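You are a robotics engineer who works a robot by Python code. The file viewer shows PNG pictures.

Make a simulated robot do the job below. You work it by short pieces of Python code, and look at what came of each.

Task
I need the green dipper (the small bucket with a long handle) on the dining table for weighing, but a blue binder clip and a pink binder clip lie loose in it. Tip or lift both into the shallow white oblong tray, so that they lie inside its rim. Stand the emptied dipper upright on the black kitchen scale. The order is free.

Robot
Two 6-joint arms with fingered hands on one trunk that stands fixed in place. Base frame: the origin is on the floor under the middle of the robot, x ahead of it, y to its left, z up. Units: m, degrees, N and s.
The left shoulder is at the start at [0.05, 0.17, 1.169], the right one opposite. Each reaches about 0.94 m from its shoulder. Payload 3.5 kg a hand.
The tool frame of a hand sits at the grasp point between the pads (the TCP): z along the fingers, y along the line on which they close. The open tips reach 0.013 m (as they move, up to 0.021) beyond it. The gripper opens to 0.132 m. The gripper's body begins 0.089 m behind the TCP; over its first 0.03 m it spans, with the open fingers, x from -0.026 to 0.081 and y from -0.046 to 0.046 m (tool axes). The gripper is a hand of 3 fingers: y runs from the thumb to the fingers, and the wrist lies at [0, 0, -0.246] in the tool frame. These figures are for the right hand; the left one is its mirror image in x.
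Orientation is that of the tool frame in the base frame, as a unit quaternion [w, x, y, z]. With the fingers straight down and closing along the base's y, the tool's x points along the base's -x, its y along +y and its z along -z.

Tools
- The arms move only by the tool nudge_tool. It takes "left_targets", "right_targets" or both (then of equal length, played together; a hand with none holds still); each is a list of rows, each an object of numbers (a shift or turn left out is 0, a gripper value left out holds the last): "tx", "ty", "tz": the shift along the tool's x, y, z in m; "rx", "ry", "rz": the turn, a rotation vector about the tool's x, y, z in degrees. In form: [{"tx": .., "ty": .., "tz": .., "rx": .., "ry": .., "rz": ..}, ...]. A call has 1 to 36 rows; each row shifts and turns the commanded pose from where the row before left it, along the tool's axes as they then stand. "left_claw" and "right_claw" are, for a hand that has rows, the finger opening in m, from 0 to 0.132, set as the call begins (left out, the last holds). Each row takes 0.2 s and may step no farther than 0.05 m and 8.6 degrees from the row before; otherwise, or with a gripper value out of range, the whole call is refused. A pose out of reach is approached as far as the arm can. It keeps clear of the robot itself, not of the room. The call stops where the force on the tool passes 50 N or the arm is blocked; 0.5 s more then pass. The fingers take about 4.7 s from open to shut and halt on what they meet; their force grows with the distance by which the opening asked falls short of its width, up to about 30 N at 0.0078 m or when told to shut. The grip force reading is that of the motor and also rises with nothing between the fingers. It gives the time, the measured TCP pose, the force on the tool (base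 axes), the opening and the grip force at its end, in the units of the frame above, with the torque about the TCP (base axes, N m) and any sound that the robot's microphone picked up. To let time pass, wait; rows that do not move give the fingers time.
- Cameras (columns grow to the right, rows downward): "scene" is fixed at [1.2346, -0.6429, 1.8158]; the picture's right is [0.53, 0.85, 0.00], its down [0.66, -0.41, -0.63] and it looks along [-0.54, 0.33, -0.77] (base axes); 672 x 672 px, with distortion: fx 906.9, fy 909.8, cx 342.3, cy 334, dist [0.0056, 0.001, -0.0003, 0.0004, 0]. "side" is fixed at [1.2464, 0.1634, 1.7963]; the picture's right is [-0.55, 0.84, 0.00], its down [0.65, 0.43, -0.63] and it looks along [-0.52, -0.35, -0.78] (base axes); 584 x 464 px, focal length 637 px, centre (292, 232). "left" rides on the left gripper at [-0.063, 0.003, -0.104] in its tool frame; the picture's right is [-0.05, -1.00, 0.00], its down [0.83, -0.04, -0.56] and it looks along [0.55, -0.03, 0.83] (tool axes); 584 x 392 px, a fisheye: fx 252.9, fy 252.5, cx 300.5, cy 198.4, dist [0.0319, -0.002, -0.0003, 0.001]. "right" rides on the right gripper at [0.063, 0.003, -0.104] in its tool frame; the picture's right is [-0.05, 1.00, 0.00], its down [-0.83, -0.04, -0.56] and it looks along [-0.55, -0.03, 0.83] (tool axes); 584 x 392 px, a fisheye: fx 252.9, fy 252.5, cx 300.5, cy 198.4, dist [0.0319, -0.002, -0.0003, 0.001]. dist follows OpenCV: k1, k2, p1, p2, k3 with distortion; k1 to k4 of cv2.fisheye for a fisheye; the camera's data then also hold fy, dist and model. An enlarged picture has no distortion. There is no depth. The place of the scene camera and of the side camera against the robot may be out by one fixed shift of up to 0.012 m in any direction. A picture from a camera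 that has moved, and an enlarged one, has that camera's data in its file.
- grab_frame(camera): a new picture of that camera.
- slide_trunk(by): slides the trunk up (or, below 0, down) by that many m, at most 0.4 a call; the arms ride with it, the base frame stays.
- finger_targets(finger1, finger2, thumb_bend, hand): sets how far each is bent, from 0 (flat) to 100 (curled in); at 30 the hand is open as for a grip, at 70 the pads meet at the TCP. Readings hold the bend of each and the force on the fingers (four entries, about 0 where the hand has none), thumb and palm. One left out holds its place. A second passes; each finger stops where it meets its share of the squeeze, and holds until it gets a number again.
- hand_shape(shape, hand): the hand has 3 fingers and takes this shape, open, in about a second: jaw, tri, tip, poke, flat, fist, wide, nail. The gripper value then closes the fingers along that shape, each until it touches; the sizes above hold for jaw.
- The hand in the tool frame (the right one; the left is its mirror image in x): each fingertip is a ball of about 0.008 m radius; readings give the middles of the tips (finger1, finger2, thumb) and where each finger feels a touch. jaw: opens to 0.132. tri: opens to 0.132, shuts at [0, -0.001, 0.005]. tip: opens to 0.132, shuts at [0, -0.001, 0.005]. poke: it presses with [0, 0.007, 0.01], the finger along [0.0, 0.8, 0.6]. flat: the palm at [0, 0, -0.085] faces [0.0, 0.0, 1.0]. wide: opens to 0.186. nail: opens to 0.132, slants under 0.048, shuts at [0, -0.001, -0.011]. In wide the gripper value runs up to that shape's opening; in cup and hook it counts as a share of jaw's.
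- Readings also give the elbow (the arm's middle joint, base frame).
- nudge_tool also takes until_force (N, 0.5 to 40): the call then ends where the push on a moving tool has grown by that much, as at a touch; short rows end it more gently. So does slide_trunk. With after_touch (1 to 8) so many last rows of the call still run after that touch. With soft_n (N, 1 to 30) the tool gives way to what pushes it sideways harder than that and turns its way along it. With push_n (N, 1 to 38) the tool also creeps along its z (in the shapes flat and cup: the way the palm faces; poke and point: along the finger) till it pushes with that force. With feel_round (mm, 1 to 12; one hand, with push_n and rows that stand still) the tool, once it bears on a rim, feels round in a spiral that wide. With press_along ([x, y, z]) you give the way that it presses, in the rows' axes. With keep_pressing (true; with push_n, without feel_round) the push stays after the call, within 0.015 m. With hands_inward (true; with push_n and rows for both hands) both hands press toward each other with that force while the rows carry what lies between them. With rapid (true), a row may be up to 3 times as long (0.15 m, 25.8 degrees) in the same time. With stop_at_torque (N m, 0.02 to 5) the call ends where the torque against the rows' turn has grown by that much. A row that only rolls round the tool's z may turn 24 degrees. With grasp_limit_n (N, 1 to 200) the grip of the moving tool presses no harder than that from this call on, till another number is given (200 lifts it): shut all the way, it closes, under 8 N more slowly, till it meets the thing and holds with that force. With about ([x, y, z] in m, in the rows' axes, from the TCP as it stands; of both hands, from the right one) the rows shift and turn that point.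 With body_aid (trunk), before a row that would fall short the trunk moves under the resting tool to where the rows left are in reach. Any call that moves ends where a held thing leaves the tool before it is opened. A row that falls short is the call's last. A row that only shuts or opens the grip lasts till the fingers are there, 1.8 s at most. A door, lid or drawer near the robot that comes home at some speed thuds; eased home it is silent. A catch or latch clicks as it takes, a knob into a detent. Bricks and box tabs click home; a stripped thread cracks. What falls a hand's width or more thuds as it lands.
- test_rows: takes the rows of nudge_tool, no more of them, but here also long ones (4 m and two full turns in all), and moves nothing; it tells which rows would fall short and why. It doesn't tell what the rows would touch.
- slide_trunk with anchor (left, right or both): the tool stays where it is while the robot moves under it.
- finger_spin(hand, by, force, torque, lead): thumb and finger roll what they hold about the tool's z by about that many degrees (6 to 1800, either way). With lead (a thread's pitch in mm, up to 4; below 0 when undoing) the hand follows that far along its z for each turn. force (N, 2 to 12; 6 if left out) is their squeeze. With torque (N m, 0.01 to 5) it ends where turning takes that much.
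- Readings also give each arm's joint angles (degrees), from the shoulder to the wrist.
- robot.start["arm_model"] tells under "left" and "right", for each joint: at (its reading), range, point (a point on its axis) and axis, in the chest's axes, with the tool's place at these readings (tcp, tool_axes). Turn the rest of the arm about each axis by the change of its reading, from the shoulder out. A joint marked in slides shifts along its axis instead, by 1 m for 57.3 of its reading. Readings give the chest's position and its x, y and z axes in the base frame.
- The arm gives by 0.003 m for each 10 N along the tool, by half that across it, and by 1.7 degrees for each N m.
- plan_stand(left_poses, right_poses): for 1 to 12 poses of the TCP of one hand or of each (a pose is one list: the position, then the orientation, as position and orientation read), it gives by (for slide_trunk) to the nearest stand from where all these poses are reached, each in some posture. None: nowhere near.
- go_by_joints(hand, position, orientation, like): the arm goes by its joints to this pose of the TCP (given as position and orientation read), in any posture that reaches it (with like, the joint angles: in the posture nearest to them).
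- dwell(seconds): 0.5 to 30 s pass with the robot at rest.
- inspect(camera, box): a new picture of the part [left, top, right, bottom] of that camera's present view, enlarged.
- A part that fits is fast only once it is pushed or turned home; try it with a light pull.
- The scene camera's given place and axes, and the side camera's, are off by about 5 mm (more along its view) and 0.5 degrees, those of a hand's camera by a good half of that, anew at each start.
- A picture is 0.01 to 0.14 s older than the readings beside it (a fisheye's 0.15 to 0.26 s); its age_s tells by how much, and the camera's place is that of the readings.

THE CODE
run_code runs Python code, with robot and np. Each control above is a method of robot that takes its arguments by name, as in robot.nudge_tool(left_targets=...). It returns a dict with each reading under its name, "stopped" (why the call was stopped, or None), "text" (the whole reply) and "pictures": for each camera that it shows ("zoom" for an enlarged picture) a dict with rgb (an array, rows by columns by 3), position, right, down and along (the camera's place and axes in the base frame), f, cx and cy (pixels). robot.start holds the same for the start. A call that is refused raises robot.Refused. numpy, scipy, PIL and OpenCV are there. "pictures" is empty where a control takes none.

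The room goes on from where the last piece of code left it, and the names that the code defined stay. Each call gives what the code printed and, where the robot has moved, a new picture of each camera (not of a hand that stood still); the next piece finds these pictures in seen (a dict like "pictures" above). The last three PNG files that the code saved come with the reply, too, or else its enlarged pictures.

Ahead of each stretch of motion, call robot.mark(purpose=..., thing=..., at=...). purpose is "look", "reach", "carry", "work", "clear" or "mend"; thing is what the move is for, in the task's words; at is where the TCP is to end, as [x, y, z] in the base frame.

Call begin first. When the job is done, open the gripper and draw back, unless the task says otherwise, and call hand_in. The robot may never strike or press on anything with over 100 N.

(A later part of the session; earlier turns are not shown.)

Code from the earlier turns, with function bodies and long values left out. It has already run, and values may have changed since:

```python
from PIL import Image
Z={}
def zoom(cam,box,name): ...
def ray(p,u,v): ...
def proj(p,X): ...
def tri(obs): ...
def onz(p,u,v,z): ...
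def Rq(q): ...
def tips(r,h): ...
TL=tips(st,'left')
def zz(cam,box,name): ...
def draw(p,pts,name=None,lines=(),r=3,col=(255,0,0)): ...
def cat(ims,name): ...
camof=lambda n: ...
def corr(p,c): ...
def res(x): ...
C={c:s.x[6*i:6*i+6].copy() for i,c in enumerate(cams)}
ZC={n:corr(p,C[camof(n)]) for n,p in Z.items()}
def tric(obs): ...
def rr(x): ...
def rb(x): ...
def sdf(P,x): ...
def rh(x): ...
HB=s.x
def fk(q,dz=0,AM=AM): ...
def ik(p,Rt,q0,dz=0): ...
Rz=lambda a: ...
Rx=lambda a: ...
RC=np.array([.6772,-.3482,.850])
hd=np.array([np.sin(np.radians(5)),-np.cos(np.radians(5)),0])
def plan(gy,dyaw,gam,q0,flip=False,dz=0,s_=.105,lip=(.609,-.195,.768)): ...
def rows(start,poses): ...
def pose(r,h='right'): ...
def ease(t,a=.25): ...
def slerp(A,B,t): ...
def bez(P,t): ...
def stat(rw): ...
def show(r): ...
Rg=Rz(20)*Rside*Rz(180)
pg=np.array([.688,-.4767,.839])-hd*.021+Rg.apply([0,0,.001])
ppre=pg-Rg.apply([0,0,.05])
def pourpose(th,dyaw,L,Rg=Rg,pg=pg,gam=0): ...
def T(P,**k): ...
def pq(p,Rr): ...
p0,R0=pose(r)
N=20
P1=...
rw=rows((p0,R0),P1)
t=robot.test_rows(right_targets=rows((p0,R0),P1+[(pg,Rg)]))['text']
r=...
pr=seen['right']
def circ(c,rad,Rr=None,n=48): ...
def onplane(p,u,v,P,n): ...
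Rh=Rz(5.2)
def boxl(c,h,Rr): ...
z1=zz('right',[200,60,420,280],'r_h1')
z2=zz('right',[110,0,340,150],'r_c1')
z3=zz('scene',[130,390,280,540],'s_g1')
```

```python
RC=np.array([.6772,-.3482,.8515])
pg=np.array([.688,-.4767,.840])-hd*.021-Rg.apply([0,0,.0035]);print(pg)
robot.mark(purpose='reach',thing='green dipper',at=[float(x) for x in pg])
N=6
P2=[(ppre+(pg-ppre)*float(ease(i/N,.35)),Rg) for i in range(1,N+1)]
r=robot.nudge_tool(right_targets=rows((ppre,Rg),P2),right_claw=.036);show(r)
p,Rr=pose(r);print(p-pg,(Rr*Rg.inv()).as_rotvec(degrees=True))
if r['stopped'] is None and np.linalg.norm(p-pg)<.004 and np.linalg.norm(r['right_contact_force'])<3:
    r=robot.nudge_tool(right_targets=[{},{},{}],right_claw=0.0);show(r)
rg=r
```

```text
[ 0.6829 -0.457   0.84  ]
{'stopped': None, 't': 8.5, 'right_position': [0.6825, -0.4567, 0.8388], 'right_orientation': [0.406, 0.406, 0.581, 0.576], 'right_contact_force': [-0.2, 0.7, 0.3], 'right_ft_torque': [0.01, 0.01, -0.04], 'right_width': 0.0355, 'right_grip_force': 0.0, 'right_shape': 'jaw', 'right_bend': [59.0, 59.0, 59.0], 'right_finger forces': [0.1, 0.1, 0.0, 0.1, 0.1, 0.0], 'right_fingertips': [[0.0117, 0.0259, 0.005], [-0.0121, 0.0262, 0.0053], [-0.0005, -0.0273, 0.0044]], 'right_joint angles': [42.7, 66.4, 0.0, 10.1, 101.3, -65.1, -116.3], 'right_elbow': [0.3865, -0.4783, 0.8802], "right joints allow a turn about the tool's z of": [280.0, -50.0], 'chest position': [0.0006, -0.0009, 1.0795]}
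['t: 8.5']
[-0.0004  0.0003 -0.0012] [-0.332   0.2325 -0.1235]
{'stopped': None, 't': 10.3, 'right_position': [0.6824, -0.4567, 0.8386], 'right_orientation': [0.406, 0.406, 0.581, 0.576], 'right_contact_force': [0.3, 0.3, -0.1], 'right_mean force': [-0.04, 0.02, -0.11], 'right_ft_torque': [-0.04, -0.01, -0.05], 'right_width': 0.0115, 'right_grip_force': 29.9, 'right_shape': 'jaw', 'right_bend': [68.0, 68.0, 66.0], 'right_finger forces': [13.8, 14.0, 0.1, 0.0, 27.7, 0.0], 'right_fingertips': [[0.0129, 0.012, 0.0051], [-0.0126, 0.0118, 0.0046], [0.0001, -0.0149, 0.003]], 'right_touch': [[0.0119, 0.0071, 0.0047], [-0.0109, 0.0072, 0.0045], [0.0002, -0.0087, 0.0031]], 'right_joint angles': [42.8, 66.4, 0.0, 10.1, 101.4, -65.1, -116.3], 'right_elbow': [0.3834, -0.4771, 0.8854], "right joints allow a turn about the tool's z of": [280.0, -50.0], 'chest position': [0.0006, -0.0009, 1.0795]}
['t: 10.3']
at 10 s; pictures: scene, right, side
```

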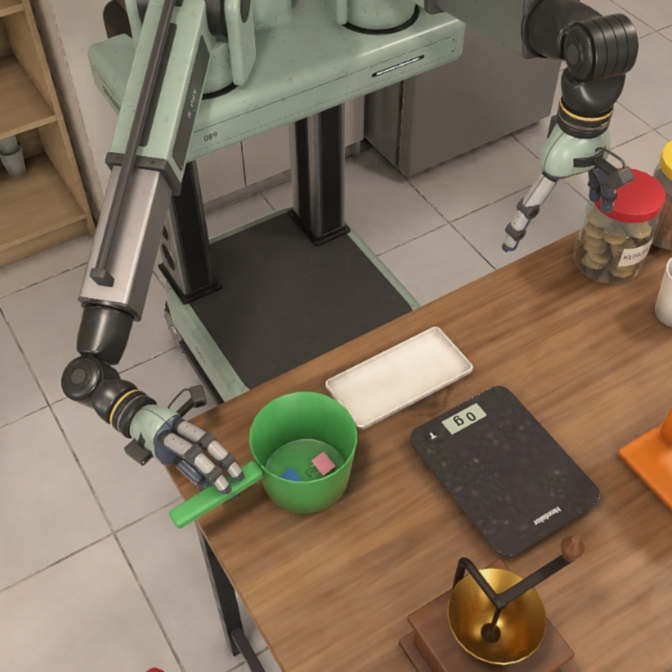

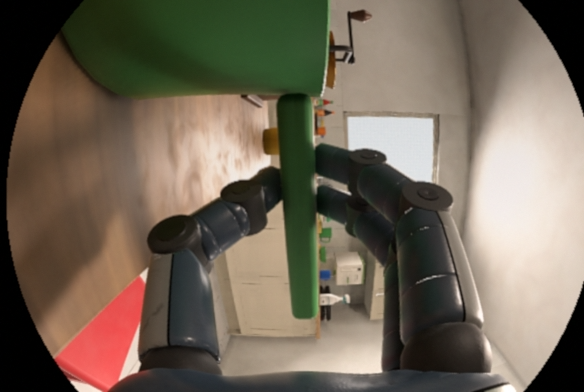

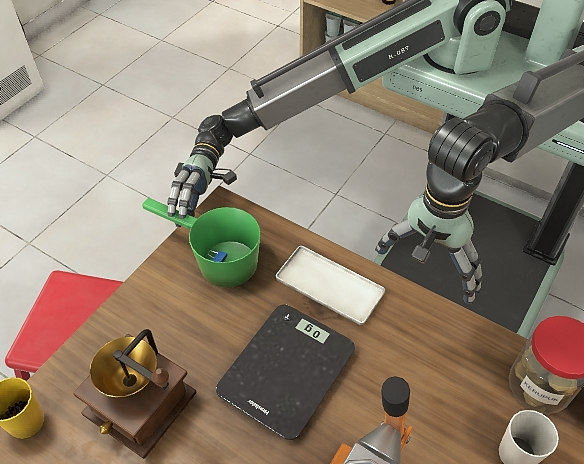

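```python
Z['right_g']=seen['right'];zg=zz('right',[50,0,350,200],'r_cg')
pgm,Rgm=pose(rg)
robot.mark(purpose='carry',thing='green dipper',at=[float(x) for x in pourpose(0,26,[.609,-.205,.8965],Rg,pg)[0]])
Rl=Rz(4)*Rg;pl=RC+[-.014,.010,.045]+Rz(4).apply(pg-RC)
N=7
P3=[(bez([pg,pg+[0,0,.03],pl],float(ease(i/N,.35))),slerp(Rg,Rl,ease(i/N,.35)**2)) for i in range(1,N+1)]
r=robot.nudge_tool(right_targets=rows((pg,Rg),P3));show(r);cmd=P3[-1]
zl=zz('right',[50,0,350,200],'r_cl')
cat([Image.fromarray(zg['rgb']),Image.fromarray(zl['rgb'])],'cmp')
```

```text
{'stopped': None, 't': 12.1, 'right_position': [0.6779, -0.4465, 0.8839], 'right_orientation': [0.386, 0.385, 0.592, 0.593], 'right_contact_force': [-0.5, 0.1, -0.8], 'right_ft_torque': [-0.11, 0.01, 0.0], 'right_width': 0.0116, 'right_grip_force': 29.6, 'right_shape': 'jaw', 'right_bend': [68.0, 68.0, 66.0], 'right_finger forces': [13.1, 15.0, 0.0, 0.0, 29.2, 0.1], 'right_fingertips': [[0.0129, 0.012, 0.0051], [-0.0126, 0.0118, 0.0046], [0.0001, -0.0149, 0.003]], 'right_touch': [[0.0112, 0.007, 0.0048], [-0.0121, 0.0067, 0.0049], [0.0007, -0.0085, 0.004]], 'right_joint angles': [43.1, 70.4, 0.0, 9.4, 98.2, -68.4, -111.2], 'right_elbow': [0.3826, -0.4813, 0.9182], "right joints allow a turn about the tool's z of": [280.0, -60.0], 'chest position': [0.0007, -0.0009, 1.0795]}
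['t: 12.1']
at 12 s; pictures: scene, right, side, cmp.png
```

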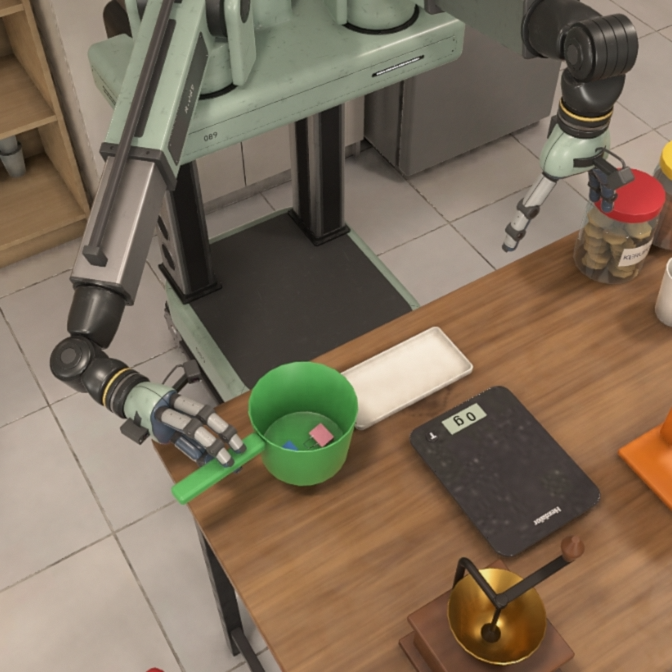

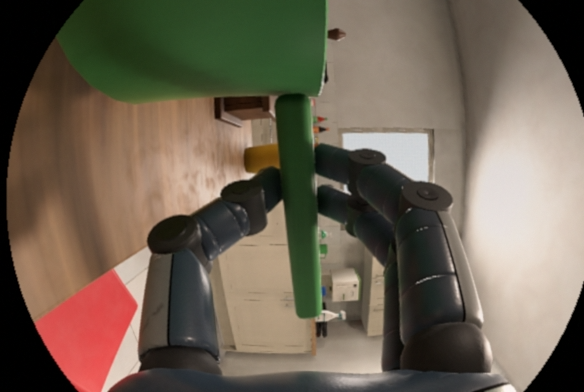

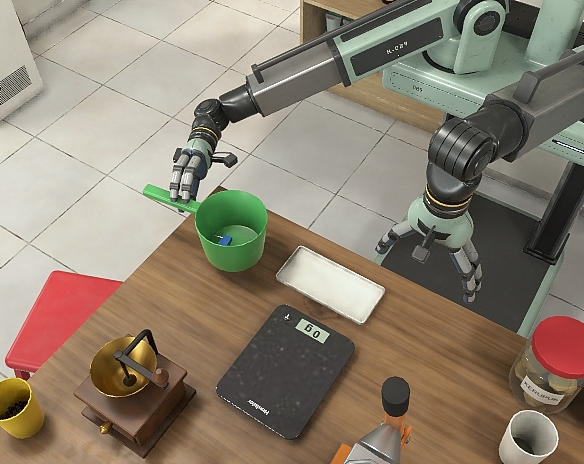

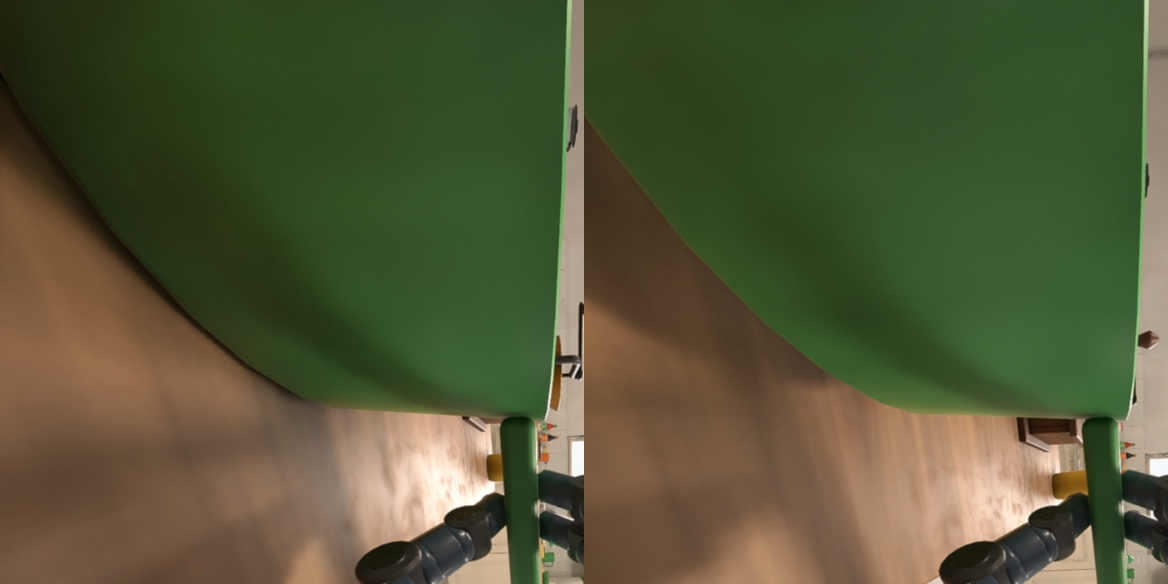

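```python
LIP=np.array([.609,-.200])
def low(th):t=np.radians(th);return .10*np.cos(t)-.0104*np.sin(t)
L0=RC+[-.014,.010+.0674,.045];N=22;P4=[]
for i in range(1,N+1):
    t=i/N;a=float(ease(t/.75,.35));th=80*float(ease((t-.08)/.92,.25))
    L=np.r_[L0[:2]+(LIP-L0[:2])*a,(L0[2]-.10)+(.783-(L0[2]-.10))*float(ease(t))+low(th)]
    P4.append(pourpose(th,4+22*a,L,Rg,pg))
def lipz(th): return np.interp(th,[80,90,100,110,140],[.783+low(80),.779,.773,.771,.771])
P5=[pourpose(th,26,np.r_[LIP,lipz(th)],Rg,pg) for th in range(85,141,5)]
rw=rows(cmd,P4);stat(rw)
q=r['right_joint angles']
for p,Rr in (P4+P5)[::2]:
    q=ik(p,Rr,q,-.088);print(p,q.round(0))
t=robot.test_rows(right_targets=rows(cmd,P4+P5))['text'];print(t)
if t.startswith('every row'):
    robot.mark(purpose='carry',thing='green dipper',at=[float(x) for x in P4[-1][0]])
    r=robot.nudge_tool(right_targets=rw);show(r);cmd=P4[-1]
    p,Rr=pose(r);print(p-cmd[0],(Rr*cmd[1].inv()).as_rotvec(degrees=True))
```

```text
22 max step 0.016529203872578148 5.654967996165318
[ 0.6764 -0.4457  0.8849] [  43.   70.    0.    9.   98.  -69. -111.]
[ 0.6755 -0.4409  0.8866] [  43.   71.    0.    9.   97.  -70. -111.]
[ 0.6738 -0.431   0.8983] [  43.   73.    0.    9.   93.  -71. -112.]
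[ 0.6714 -0.4136  0.9188] [  42.   77.    0.    9.   86.  -72. -113.]
[ 0.6687 -0.3896  0.9387] [  40.   82.    0.    8.   77.  -72. -115.]
[ 0.6659 -0.3603  0.9527] [  37.   86.    0.    7.   68.  -72. -115.]
[ 0.6635 -0.3298  0.9604] [  32.   90.    0.    6.   58.  -70. -114.]
[ 0.6621 -0.301   0.9626] [  27.   93.    0.    4.   47.  -66. -112.]
[ 0.6618 -0.2742  0.9596] [  21.   95.    0.    3.   36.  -61. -110.]
[ 0.6618 -0.2524  0.9534] [  16.   96.    0.    2.   26.  -57. -107.]
[ 0.6618 -0.241   0.949 ] [  13.   95.    0.    2.   20.  -55. -104.]
[ 0.6618 -0.2256  0.9456] [   9.   95.    0.    2.   12.  -53. -101.]
[ 0.6618 -0.1973  0.9391] [  1.  95.   0.   1.  -3. -50. -92.]
[ 0.6618 -0.169   0.9321] [ -6.  93.   0.   1. -20. -51. -83.]
[ 0.6618 -0.1417  0.9233] [-13.  90.   0.   2. -35. -53. -75.]
[ 0.6618 -0.1161  0.9109] [-20.  87.   0.   3. -48. -57. -69.]
[ 0.6618 -0.0931  0.8942] [-25.  83.   0.   4. -59. -61. -64.]
every row is in reach
right fingertips at the last pose, as now bent (base frame): [[0.657, -0.084, 0.867], [0.675, -0.071, 0.878], [0.665, -0.094, 0.894]]
{'stopped': None, 't': 16.9, 'right_position': [0.6638, -0.2398, 0.9476], 'right_orientation': [0.374, 0.033, 0.924, 0.078], 'right_contact_force': [-0.8, 0.0, -0.5], 'right_ft_torque': [0.0, -0.04, -0.03], 'right_width': 0.0115, 'right_grip_force': 30.3, 'right_shape': 'jaw', 'right_bend': [68.0, 68.0, 66.0], 'right_finger forces': [14.4, 14.0, 0.0, 0.0, 28.4, 0.1], 'right_fingertips': [[0.0129, 0.012, 0.0051], [-0.0126, 0.0118, 0.0046], [0.0001, -0.0149, 0.003]], 'right_touch': [[0.0115, 0.0065, 0.0045], [-0.0113, 0.0069, 0.0053], [0.0, -0.0084, 0.0027]], 'right_joint angles': [12.8, 95.3, 0.0, 2.0, 19.6, -54.2, -104.3], 'right_elbow': [0.3956, -0.2476, 1.1106], "right joints allow a turn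 about the tool's z of": [270.0, -60.0], 'chest position': [0.0007, -0.0006, 1.0795]}
['t: 16.9']
[ 0.002  -0.0002 -0.0007] [-0.2885 -0.0582 -0.1635]
at 17 s; pictures: scene, right, side
```

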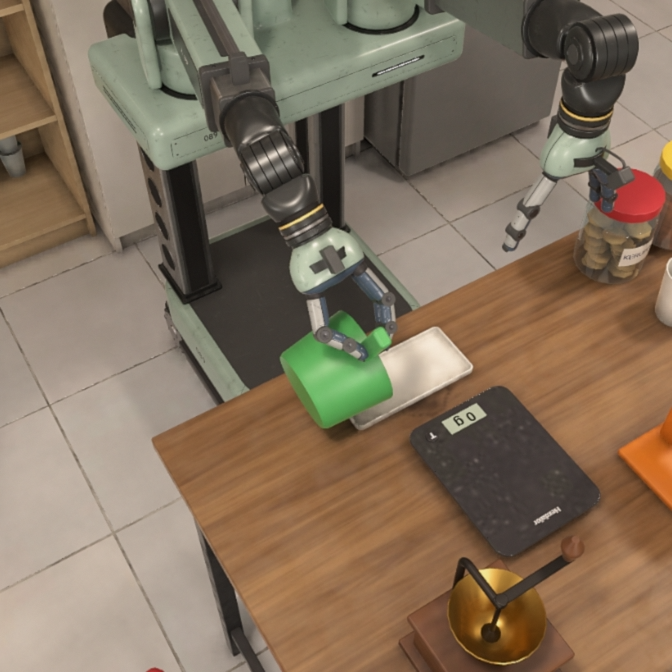

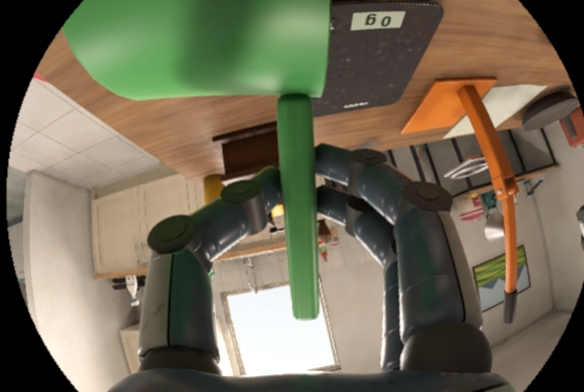

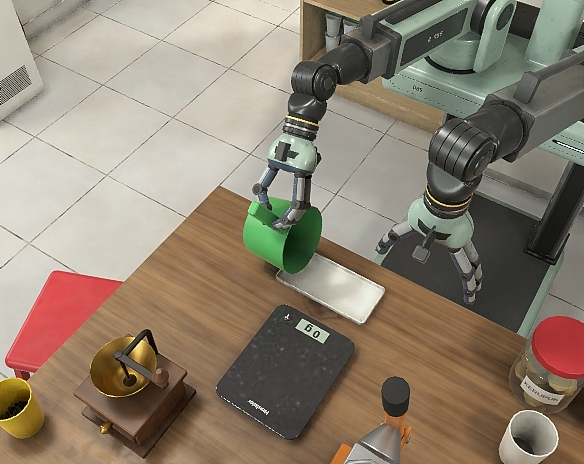

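```python
def cupnow(r):
    p,Rr=pose(r);Rd=Rr*Rgm.inv();return p+Rd.apply(RC-pgm),Rd
c,Rd=cupnow(r);rimc=circ(c,.0674,Rd,360);print(c,rimc[rimc[:,2].argmin()])
TRAY=np.array([[.562,-.25,.762],[.656,-.25,.762],[.656,-.051,.762],[.562,-.051,.762],[.562,-.25,.762]])
Ls=[rimc,TRAY]
draw(corr(zz('left',[340,60,560,230],'l2'),C['left']),[rimc[rimc[:,2].argmin()]],'l2',lines=Ls)
draw(corr(zz('side',[225,185,405,330],'d2'),C['side']),[],'d2',lines=Ls)
draw(corr(zz('scene',[270,280,490,460],'s2'),C['scene']),[],'s2',lines=Ls)
```

```text
[ 0.6115 -0.2103  0.8562] [ 0.6115 -0.1985  0.7898]
at 17 s; pictures: l2.png, d2.png, s2.png
```

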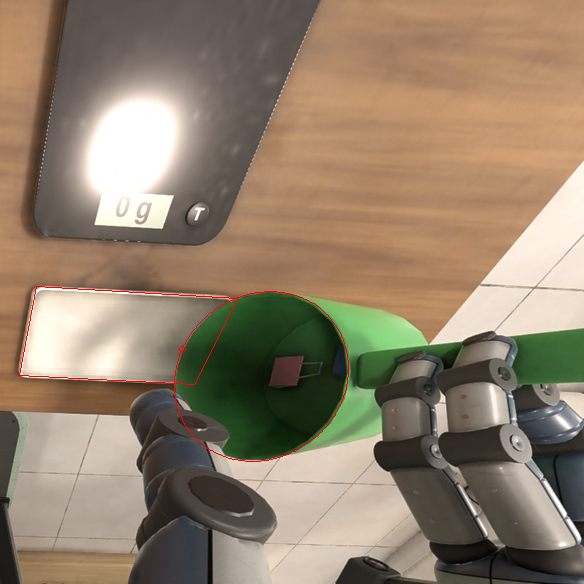

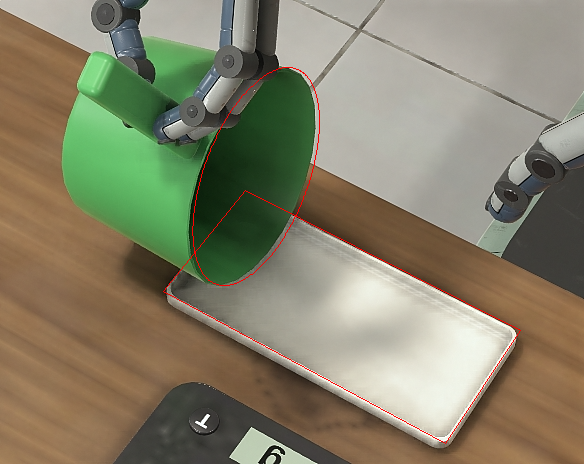

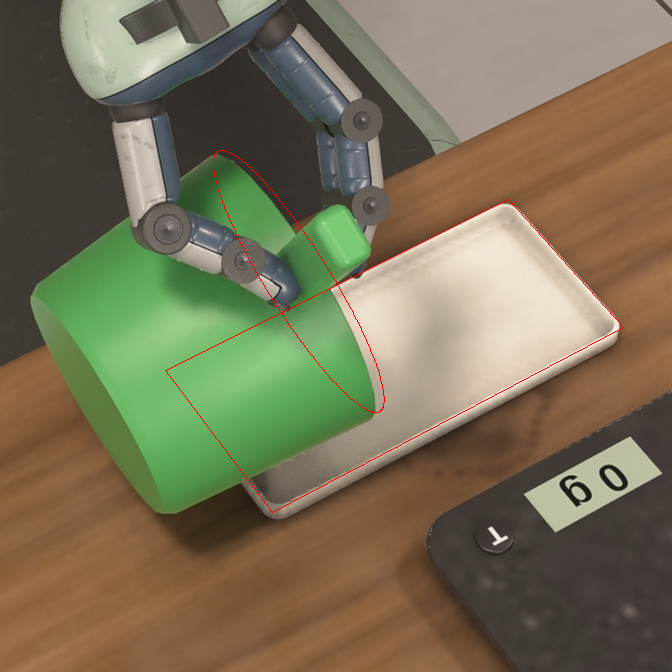

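```python
z=corr(zz('left',[420,110,500,190],'l3'),C['left'])
old=np.array([[.678,-.322,.76],[.676,-.371,.76]])
draw(z,c+Rd.apply(old-RC),'l3',lines=[circ(c+Rd.apply([0,0,-.097]),.055,Rd)])
im=np.array(z['rgb'],float);Image.fromarray((255*(im/255)**.55).astype('uint8')).save('l3b.png')
```

```text
at 17 s; pictures: l3.png, l3b.png
```

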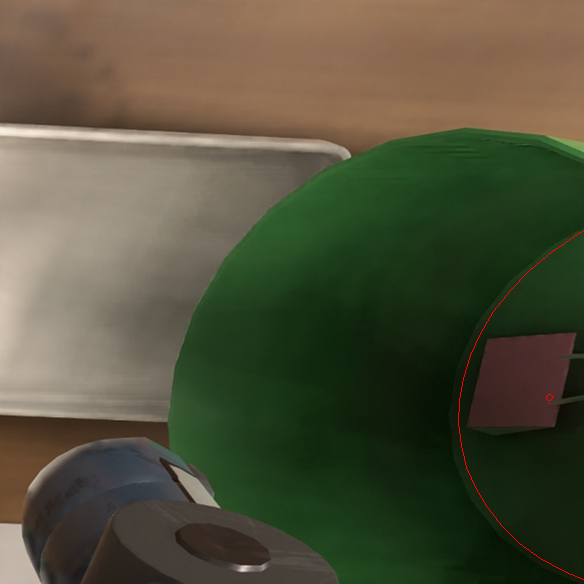

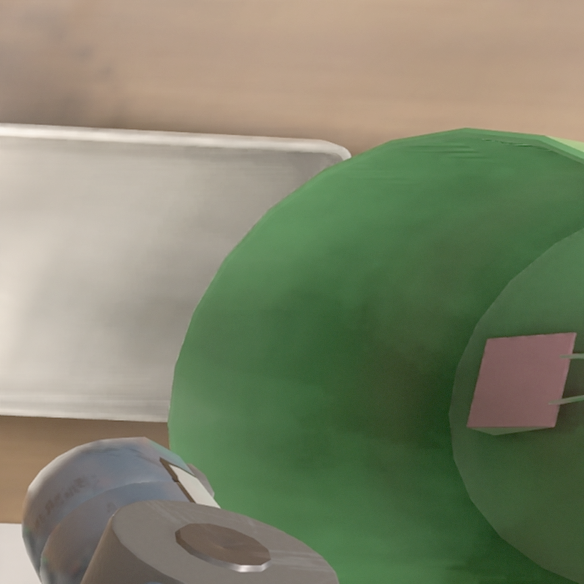

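```python
def lipat(th): return np.array([np.interp(th,[80,95],[.609,.607]),-.200,np.interp(th,[80,90,100,110],[.783+low(80),.774,.768,.767])])
N=22
ths=[80+42*float(ease(i/N,.12)) for i in range(1,N+1)]
P5=[pourpose(th,26,lipat(th),Rg,pg) for th in ths]
robot.mark(purpose='work',thing='blue and pink binder clips, tipped from the green dipper into the white tray',at=[float(x) for x in P5[-1][0]])
r=robot.nudge_tool(right_targets=rows(cmd,P5));show(r);cmd=P5[-1]
c,Rd=cupnow(r);rimc=circ(c,.0674,Rd,360);print(c,rimc[rimc[:,2].argmin()])
for cam,box,n in [('left',[340,60,560,230],'l2'),('side',[225,185,405,330],'d2'),('scene',[270,280,490,460],'s2')]:
    draw(zz(cam,box,n),[],n)
```

```text
{'stopped': None, 't': 21.7, 'right_position': [0.6602, -0.1215, 0.91], 'right_orientation': [0.36, -0.103, 0.891, -0.257], 'right_contact_force': [0.6, -0.2, -1.3], 'right_ft_torque': [0.02, -0.01, 0.04], 'right_width': 0.0115, 'right_grip_force': 30.4, 'right_shape': 'jaw', 'right_bend': [68.0, 68.0, 66.0], 'right_finger forces': [15.0, 13.6, 0.1, 0.0, 28.1, 0.1], 'right_fingertips': [[0.0129, 0.012, 0.0051], [-0.0126, 0.0118, 0.0046], [0.0001, -0.0149, 0.003]], 'right_touch': [[0.0117, 0.0071, 0.0048], [-0.0108, 0.0066, 0.0057], [0.0001, -0.0092, 0.0031]], 'right_joint angles': [-17.9, 87.6, 0.0, 2.4, -44.8, -55.3, -69.8], 'right_elbow': [0.3932, -0.0619, 1.066], "right joints allow a turn about the tool's z of": [240.0, -100.0], 'chest position': [0.0007, -0.0003, 1.0795]}
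['t: 21.7']
[ 0.6077 -0.1606  0.8223] [ 0.6076 -0.196   0.765 ]
at 22 s; pictures: scene, right, side, l2.png, d2.png, s2.png
```

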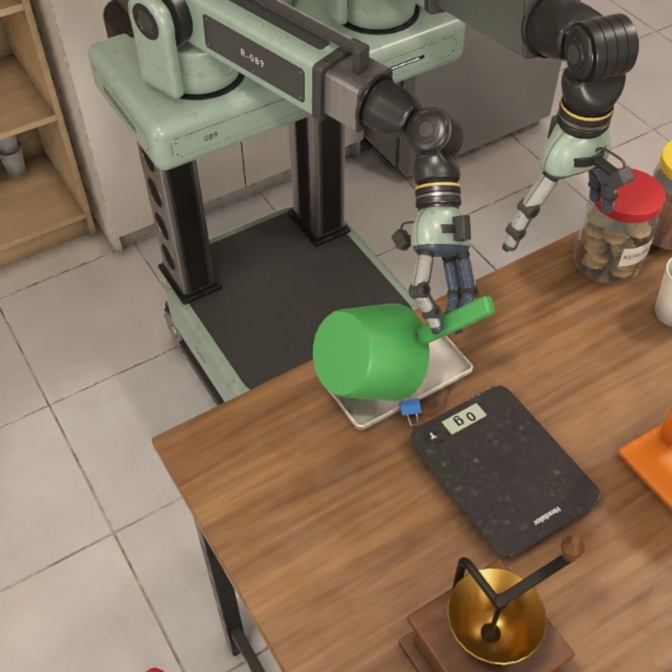

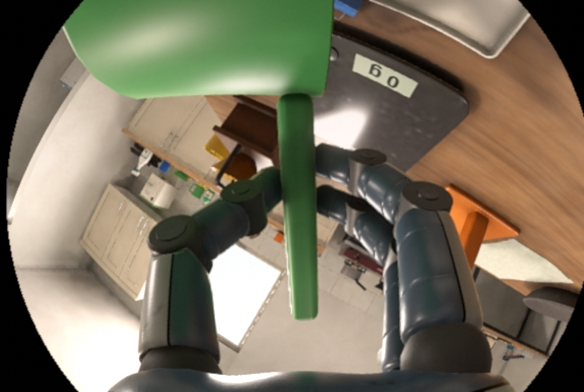

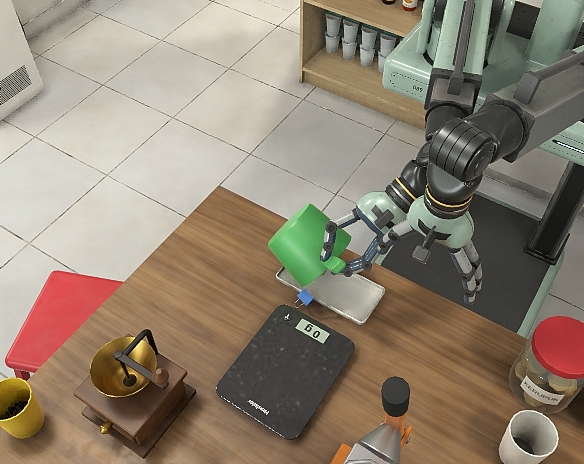

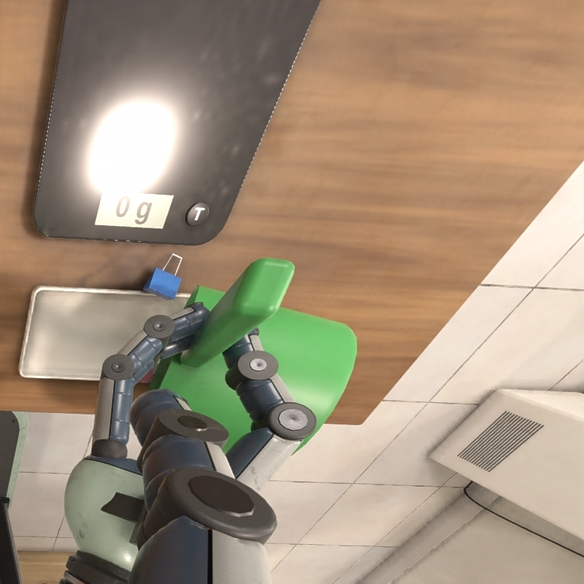

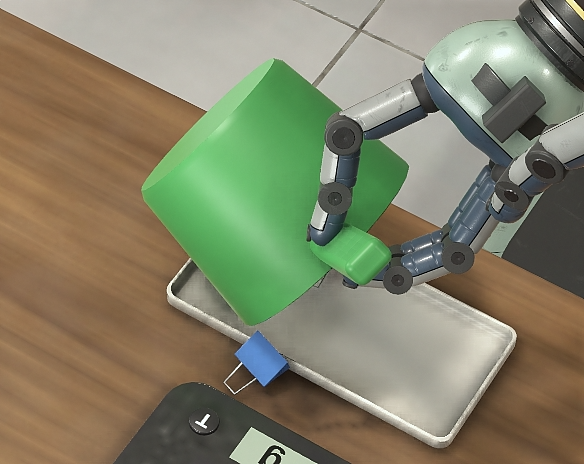

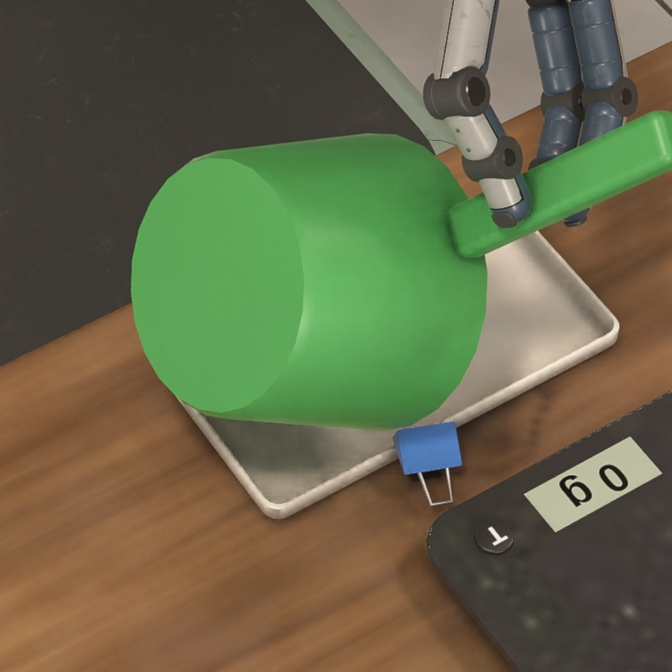

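```python
for cam,box,n in [('left',[385,85,485,185],'l3'),('side',[280,245,360,315],'d3'),('right',[290,0,430,90],'r3')]:
    draw(zz(cam,box,n),[],n);ZC[n]=corr(Z[n],C[cam])
```

```text
at 22 s; pictures: l3.png, d3.png, r3.png
```

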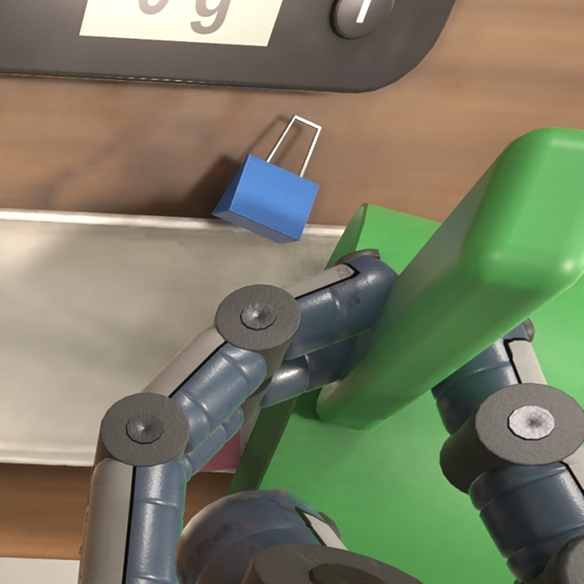

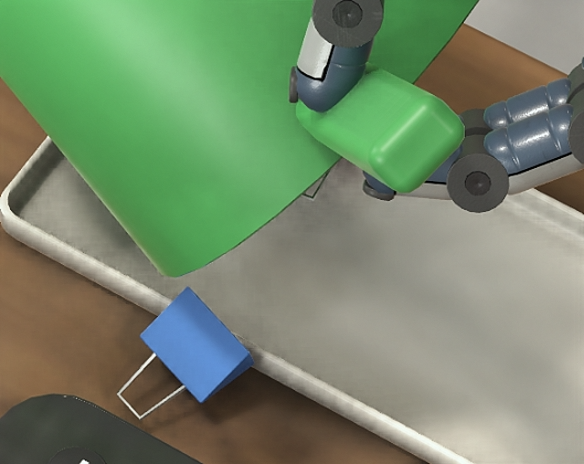

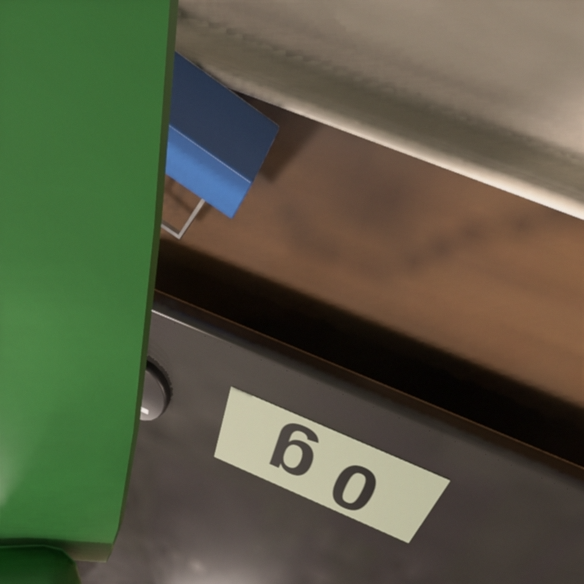

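```python
SC=np.array([.820,-.121]);N=28;P6=[]
La=lipat(122);Lb=np.array([SC[0],SC[1]+.0674])
for i in range(1,N+1):
    t=i/N;th=122*(1-float(ease((t-.03)/.87,.22)))
    a=float(ease((t-.12)/.82,.3));b=float(ease((t-.25)/.69,.3))
    clear=.767+(.812-.767)*float(ease(t/.28,.4))-(.812-.783)*float(ease((t-.72)/.28,.45))
    lo=low(th);lo=.5*(lo+np.sqrt(lo*lo+(.04*np.sin(np.pi*th/122))**2))
    P6.append(pourpose(th,26*(1-a),[La[0]+(Lb[0]-La[0])*a,La[1]+(Lb[1]-La[1])*b,clear+lo],Rg,pg))
rw=rows(cmd,P6);stat(rw);q=r['right_joint angles']
hend=np.array([.6937,-.538,.84])
for p,Rr in P6:
    q=ik(p,Rr,q,-.088);Rd=Rr*Rg.inv();c=p+Rd.apply(RC-pg)
    cup=np.r_[circ(c,.0674,Rd),circ(c+Rd.apply([0,0,-.1]),.057,Rd)]
    print(p,q.round(0),round(cup[:,2].min(),3),round(np.linalg.norm(p+Rd.apply(hend-pg)-TL[2]),3))
t=robot.test_rows(right_targets=rows(cmd,P6+[(P6[-1][0]-[0,0,.018],Rg),(P6[-1][0]-[0,0,.018]-Rg.apply([0,0,.06]),Rg)]))['text'];print(t)
if t.startswith('every row'):
    robot.mark(purpose='carry',thing='green dipper',at=[float(x) for x in P6[-1][0]-[0,0,.013]])
    r=robot.nudge_tool(right_targets=rw);show(r);cmd=P6[-1]
    c,Rd=cupnow(r);print(c)
    for cam,box,n in [('left',[340,0,540,200],'l2'),('side',[200,235,400,445],'d2'),('scene',[310,300,610,600],'s2')]:
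        draw(zz(cam,box,n),[],n)
```

```text
28 max step 0.020989453035602807 6.621232859193212
[ 0.6598 -0.1236  0.9126] [-18.  88.   0.   2. -44. -55. -70.] 0.769 0.078
[ 0.6598 -0.1256  0.9182] [-17.  89.   0.   2. -43. -56. -71.] 0.773 0.076
[ 0.6598 -0.1307  0.9284] [-16.  90.   0.   2. -40. -55. -73.] 0.781 0.077
[ 0.6601 -0.139   0.9417] [-14.  93.   0.   2. -35. -55. -76.] 0.791 0.084
[ 0.6619 -0.1506  0.956 ] [-11.  95.   0.   2. -29. -55. -80.] 0.8 0.099
[ 0.6651 -0.1659  0.9687] [ -7.  97.   0.   2. -20. -54. -84.] 0.809 0.121
[ 0.6699 -0.1838  0.9784] [ -2.  99.   0.   2. -10. -53. -89.] 0.815 0.148
[ 0.6762 -0.2012  0.985 ] [  3.  99.   0.   2.  -0. -53. -94.] 0.82 0.175
[ 0.6841 -0.217   0.9905] [  7.  99.   0.   2.   9. -52. -98.] 0.826 0.2
[ 0.6934 -0.2308  0.9959] [  11.   99.    0.    3.   18.  -52. -101.] 0.827 0.224
[ 0.7038 -0.2426  1.0002] [  14.   98.    0.    4.   27.  -52. -104.] 0.824 0.246
[ 0.7142 -0.252   1.0028] [  16.   97.    0.    4.   35.  -52. -106.] 0.822 0.265
[ 0.7245 -0.2588  1.0033] [  18.   96.    0.    5.   42.  -51. -107.] 0.82 0.28
[ 0.7348 -0.264   1.0014] [  20.   94.    0.    5.   49.  -51. -108.] 0.819 0.294
[ 0.7452 -0.268   0.9973] [  21.   92.    0.    6.   56.  -50. -109.] 0.818 0.306
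[ 0.7554 -0.2705  0.9908] [  21.   89.    0.    6.   63.  -49. -109.] 0.816 0.316
[ 0.7657 -0.2713  0.982 ] [  22.   87.    0.    7.   70.  -48. -110.] 0.815 0.324
[ 0.7759 -0.2703  0.9711] [  21.   84.    0.    7.   77.  -46. -111.] 0.814 0.331
[ 0.7862 -0.2674  0.9583] [  21.   82.    0.    8.   84.  -45. -112.] 0.813 0.336
[ 0.7961 -0.2622  0.9437] [  20.   79.    0.    8.   92.  -43. -114.] 0.813 0.34
[ 0.8047 -0.2548  0.9289] [  19.   77.    0.    9.   99.  -42. -115.] 0.812 0.343
[ 0.8119 -0.2471  0.9145] [  18.   74.    0.    9.  105.  -41. -117.] 0.809 0.344
[ 0.8175 -0.2403  0.9011] [  16.   73.    0.   10.  110.  -40. -119.] 0.804 0.346
[ 0.8217 -0.2349  0.889 ] [  16.   71.    0.   10.  113.  -40. -120.] 0.798 0.349
[ 0.8244 -0.2314  0.8801] [  15.   70.    0.   10.  115.  -40. -122.] 0.792 0.351
[ 0.8256 -0.2299  0.8753] [  15.   70.    0.   10.  116.  -39. -123.] 0.787 0.352
[ 0.8257 -0.2298  0.8725] [  15.   70.    0.   10.  117.  -40. -123.] 0.784 0.353
[ 0.8257 -0.2298  0.8715] [  15.   70.    0.   10.  117.  -40. -123.] 0.783 0.353
every row is in reach
right fingertips at the last pose, as now bent (base frame): [[0.771, -0.237, 0.865], [0.779, -0.26, 0.865], [0.773, -0.249, 0.838]]
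{'stopped': None, 't': 27.7, 'right_position': [0.8282, -0.2294, 0.8713], 'right_orientation': [0.404, 0.404, 0.581, 0.58], 'right_contact_force': [0.4, -0.5, -0.4], 'right_ft_torque': [-0.06, 0.01, 0.02], 'right_width': 0.0119, 'right_grip_force': 29.9, 'right_shape': 'jaw', 'right_bend': [68.0, 68.0, 66.0], 'right_finger forces': [14.1, 14.7, 0.0, 0.0, 29.8, 0.0], 'right_fingertips': [[0.0129, 0.012, 0.0051], [-0.0126, 0.0118, 0.0046], [0.0001, -0.0149, 0.003]], 'right_touch': [[0.0114, 0.0072, 0.0051], [-0.0116, 0.0067, 0.0049], [-0.0002, -0.0088, 0.0032]], 'right_joint angles': [14.7, 69.8, 0.0, 10.4, 116.1, -39.7, -122.7], 'right_elbow': [0.5039, -0.2909, 0.9089], "right joints allow a turn about the tool's z of": [290.0, -50.0], 'chest position': [0.0009, -0.0006, 1.0795]}
['t: 27.7']
[ 0.8221 -0.121   0.8847]
at 28 s; pictures: scene, right, side, l2.png, d2.png, s2.png
```

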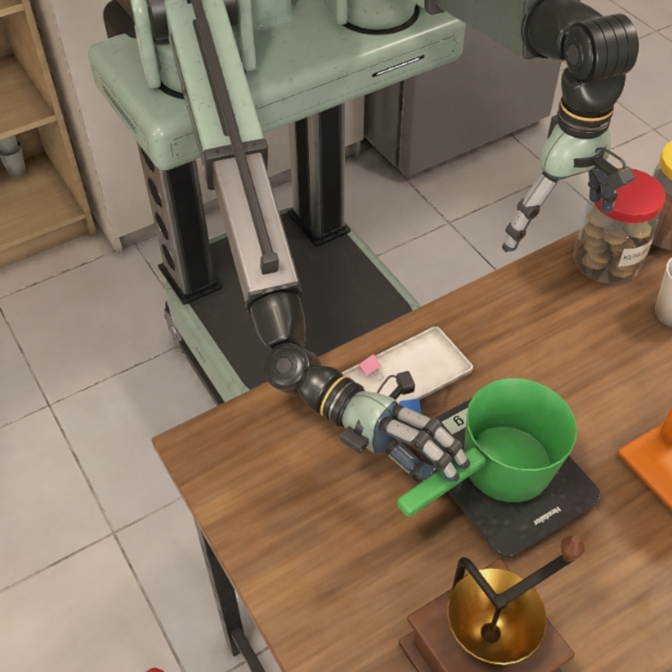

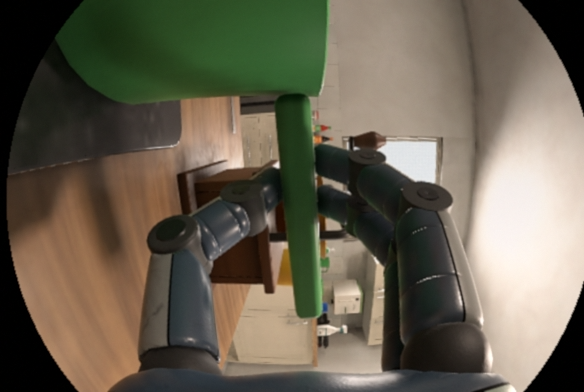

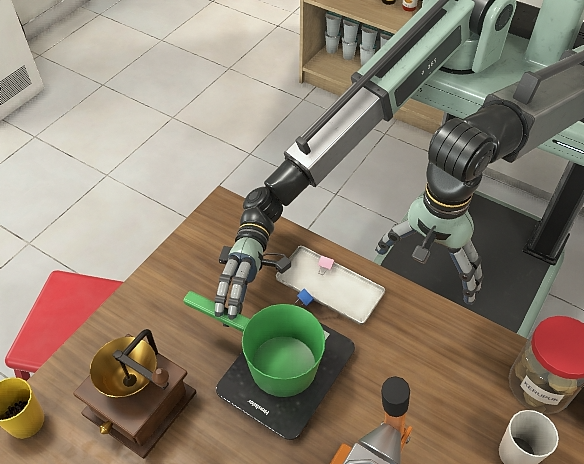

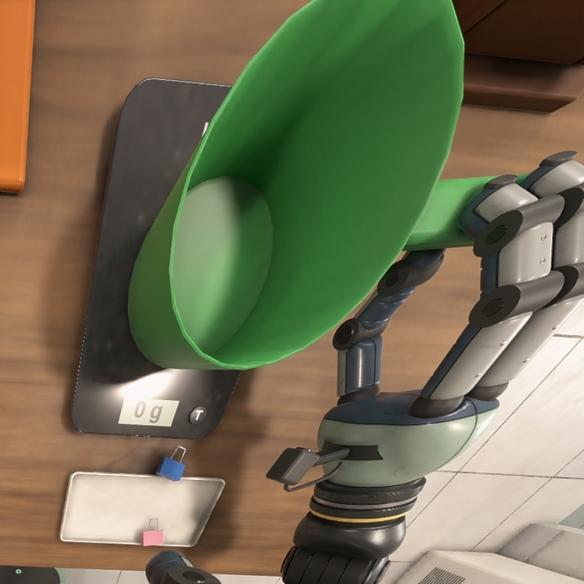

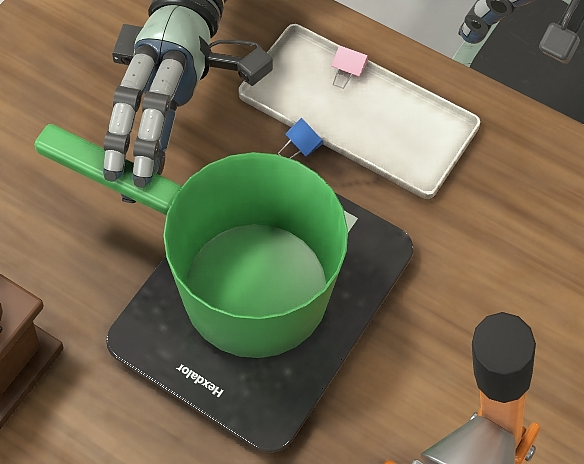

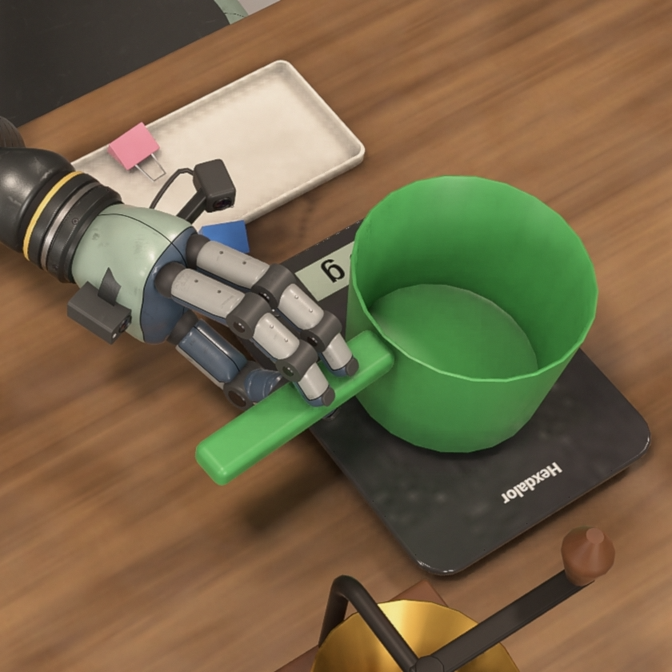

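```python
robot.mark(purpose='carry',thing='green dipper',at=[.827,-.23,.856])
r=robot.nudge_tool(right_targets=[{'ty':-.004},{'ty':-.003},{'ty':-.003}]+[{'ty':-.0015}]*8,until_force=2.0);show(r)
print(cupnow(r)[0])
a=draw(zz('left',[375,25,465,115],'l2'),[]);zl=zz('right',[50,0,350,200],'r_cl')
a.save('l2.png');cat([Image.fromarray(zg['rgb']),Image.fromarray(zl['rgb'])],'cmp')
```

```text
{'stopped': "stopped in row 9 (right hand): the force on the tool changed by as much as was asked; the commanded pose now lies on the row's line, as far along as the tool got", 't': 30.1, 'right_position': [0.8281, -0.231, 0.8564], 'right_orientation': [0.404, 0.404, 0.58, 0.581], 'right_contact_force': [0.4, 0.8, 0.1], 'right_ft_torque': [0.12, -0.08, 0.02], 'right_width': 0.0119, 'right_grip_force': 30.4, 'right_shape': 'jaw', 'right_bend': [68.0, 68.0, 66.0], 'right_finger forces': [15.4, 13.8, 0.0, 0.0, 28.5, 0.0], 'right_fingertips': [[0.0129, 0.012, 0.0051], [-0.0126, 0.0118, 0.0046], [0.0001, -0.0149, 0.003]], 'right_touch': [[0.0119, 0.0069, 0.0051], [-0.011, 0.0068, 0.0052], [0.0005, -0.009, 0.0031]], 'right_joint angles': [14.9, 68.4, 0.0, 10.8, 117.6, -40.6, -124.4], 'right_elbow': [0.5046, -0.2897, 0.8933], "right joints allow a turn about the tool's z of": [290.0, -40.0], 'chest position': [0.0007, -0.0006, 1.0795]}
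['t: 30.1', "stopped in row 9 (right hand): the force on the tool changed by as much as was asked; the commanded pose now lies on the row's line, as far along as the tool got"]
[ 0.822  -0.1226  0.87  ]
at 30 s; pictures: scene, right, side, l2.png, cmp.png
```

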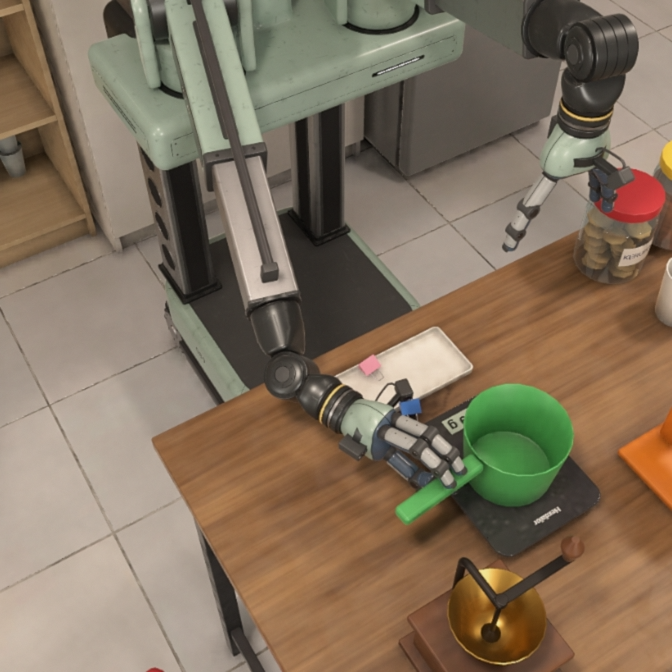

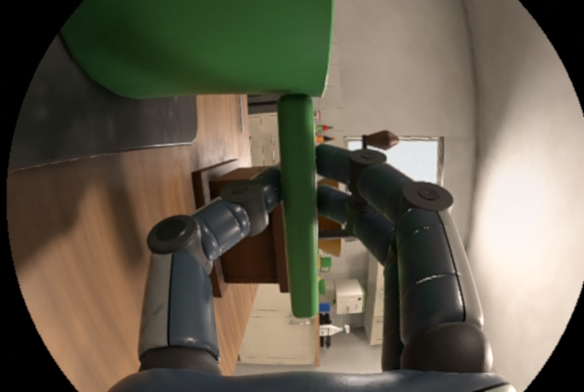

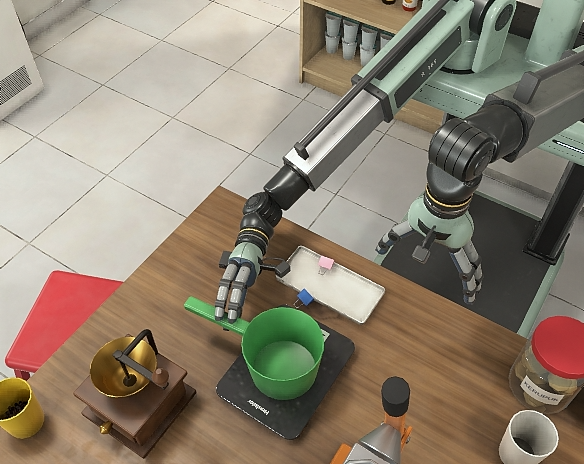

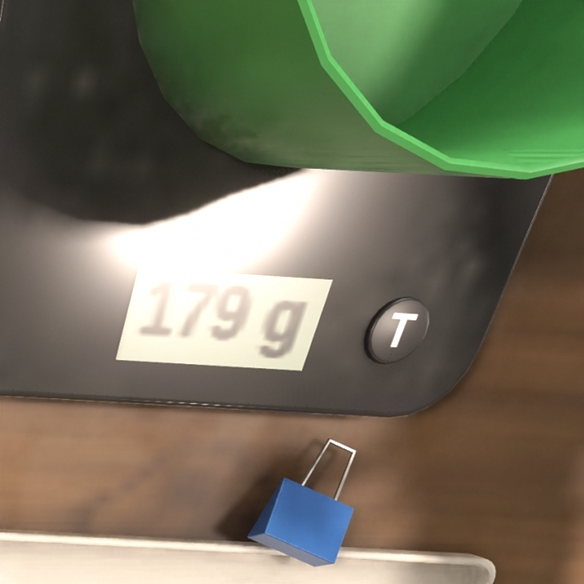

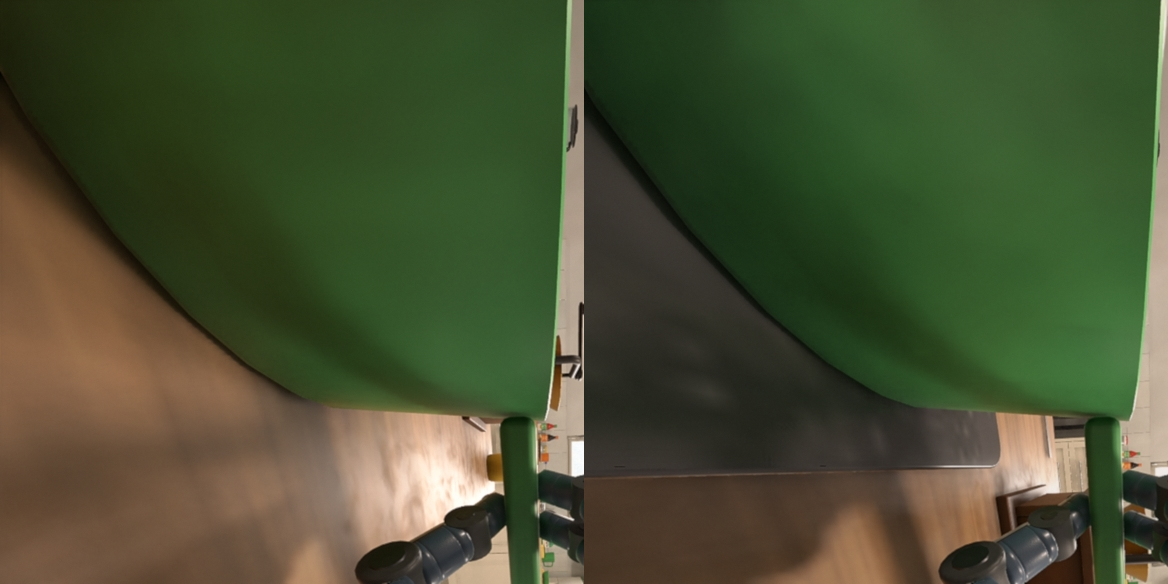

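```python
for cam,box,n in [('left',[395,85,475,175],'l4'),('side',[275,245,360,313],'d4'),('scene',[340,335,440,435],'s4')]:
    draw(zz(cam,box,n),[],n);ZC[n]=corr(Z[n],C[cam])
```

```text
at 30 s; pictures: l4.png, d4.png, s4.png
```

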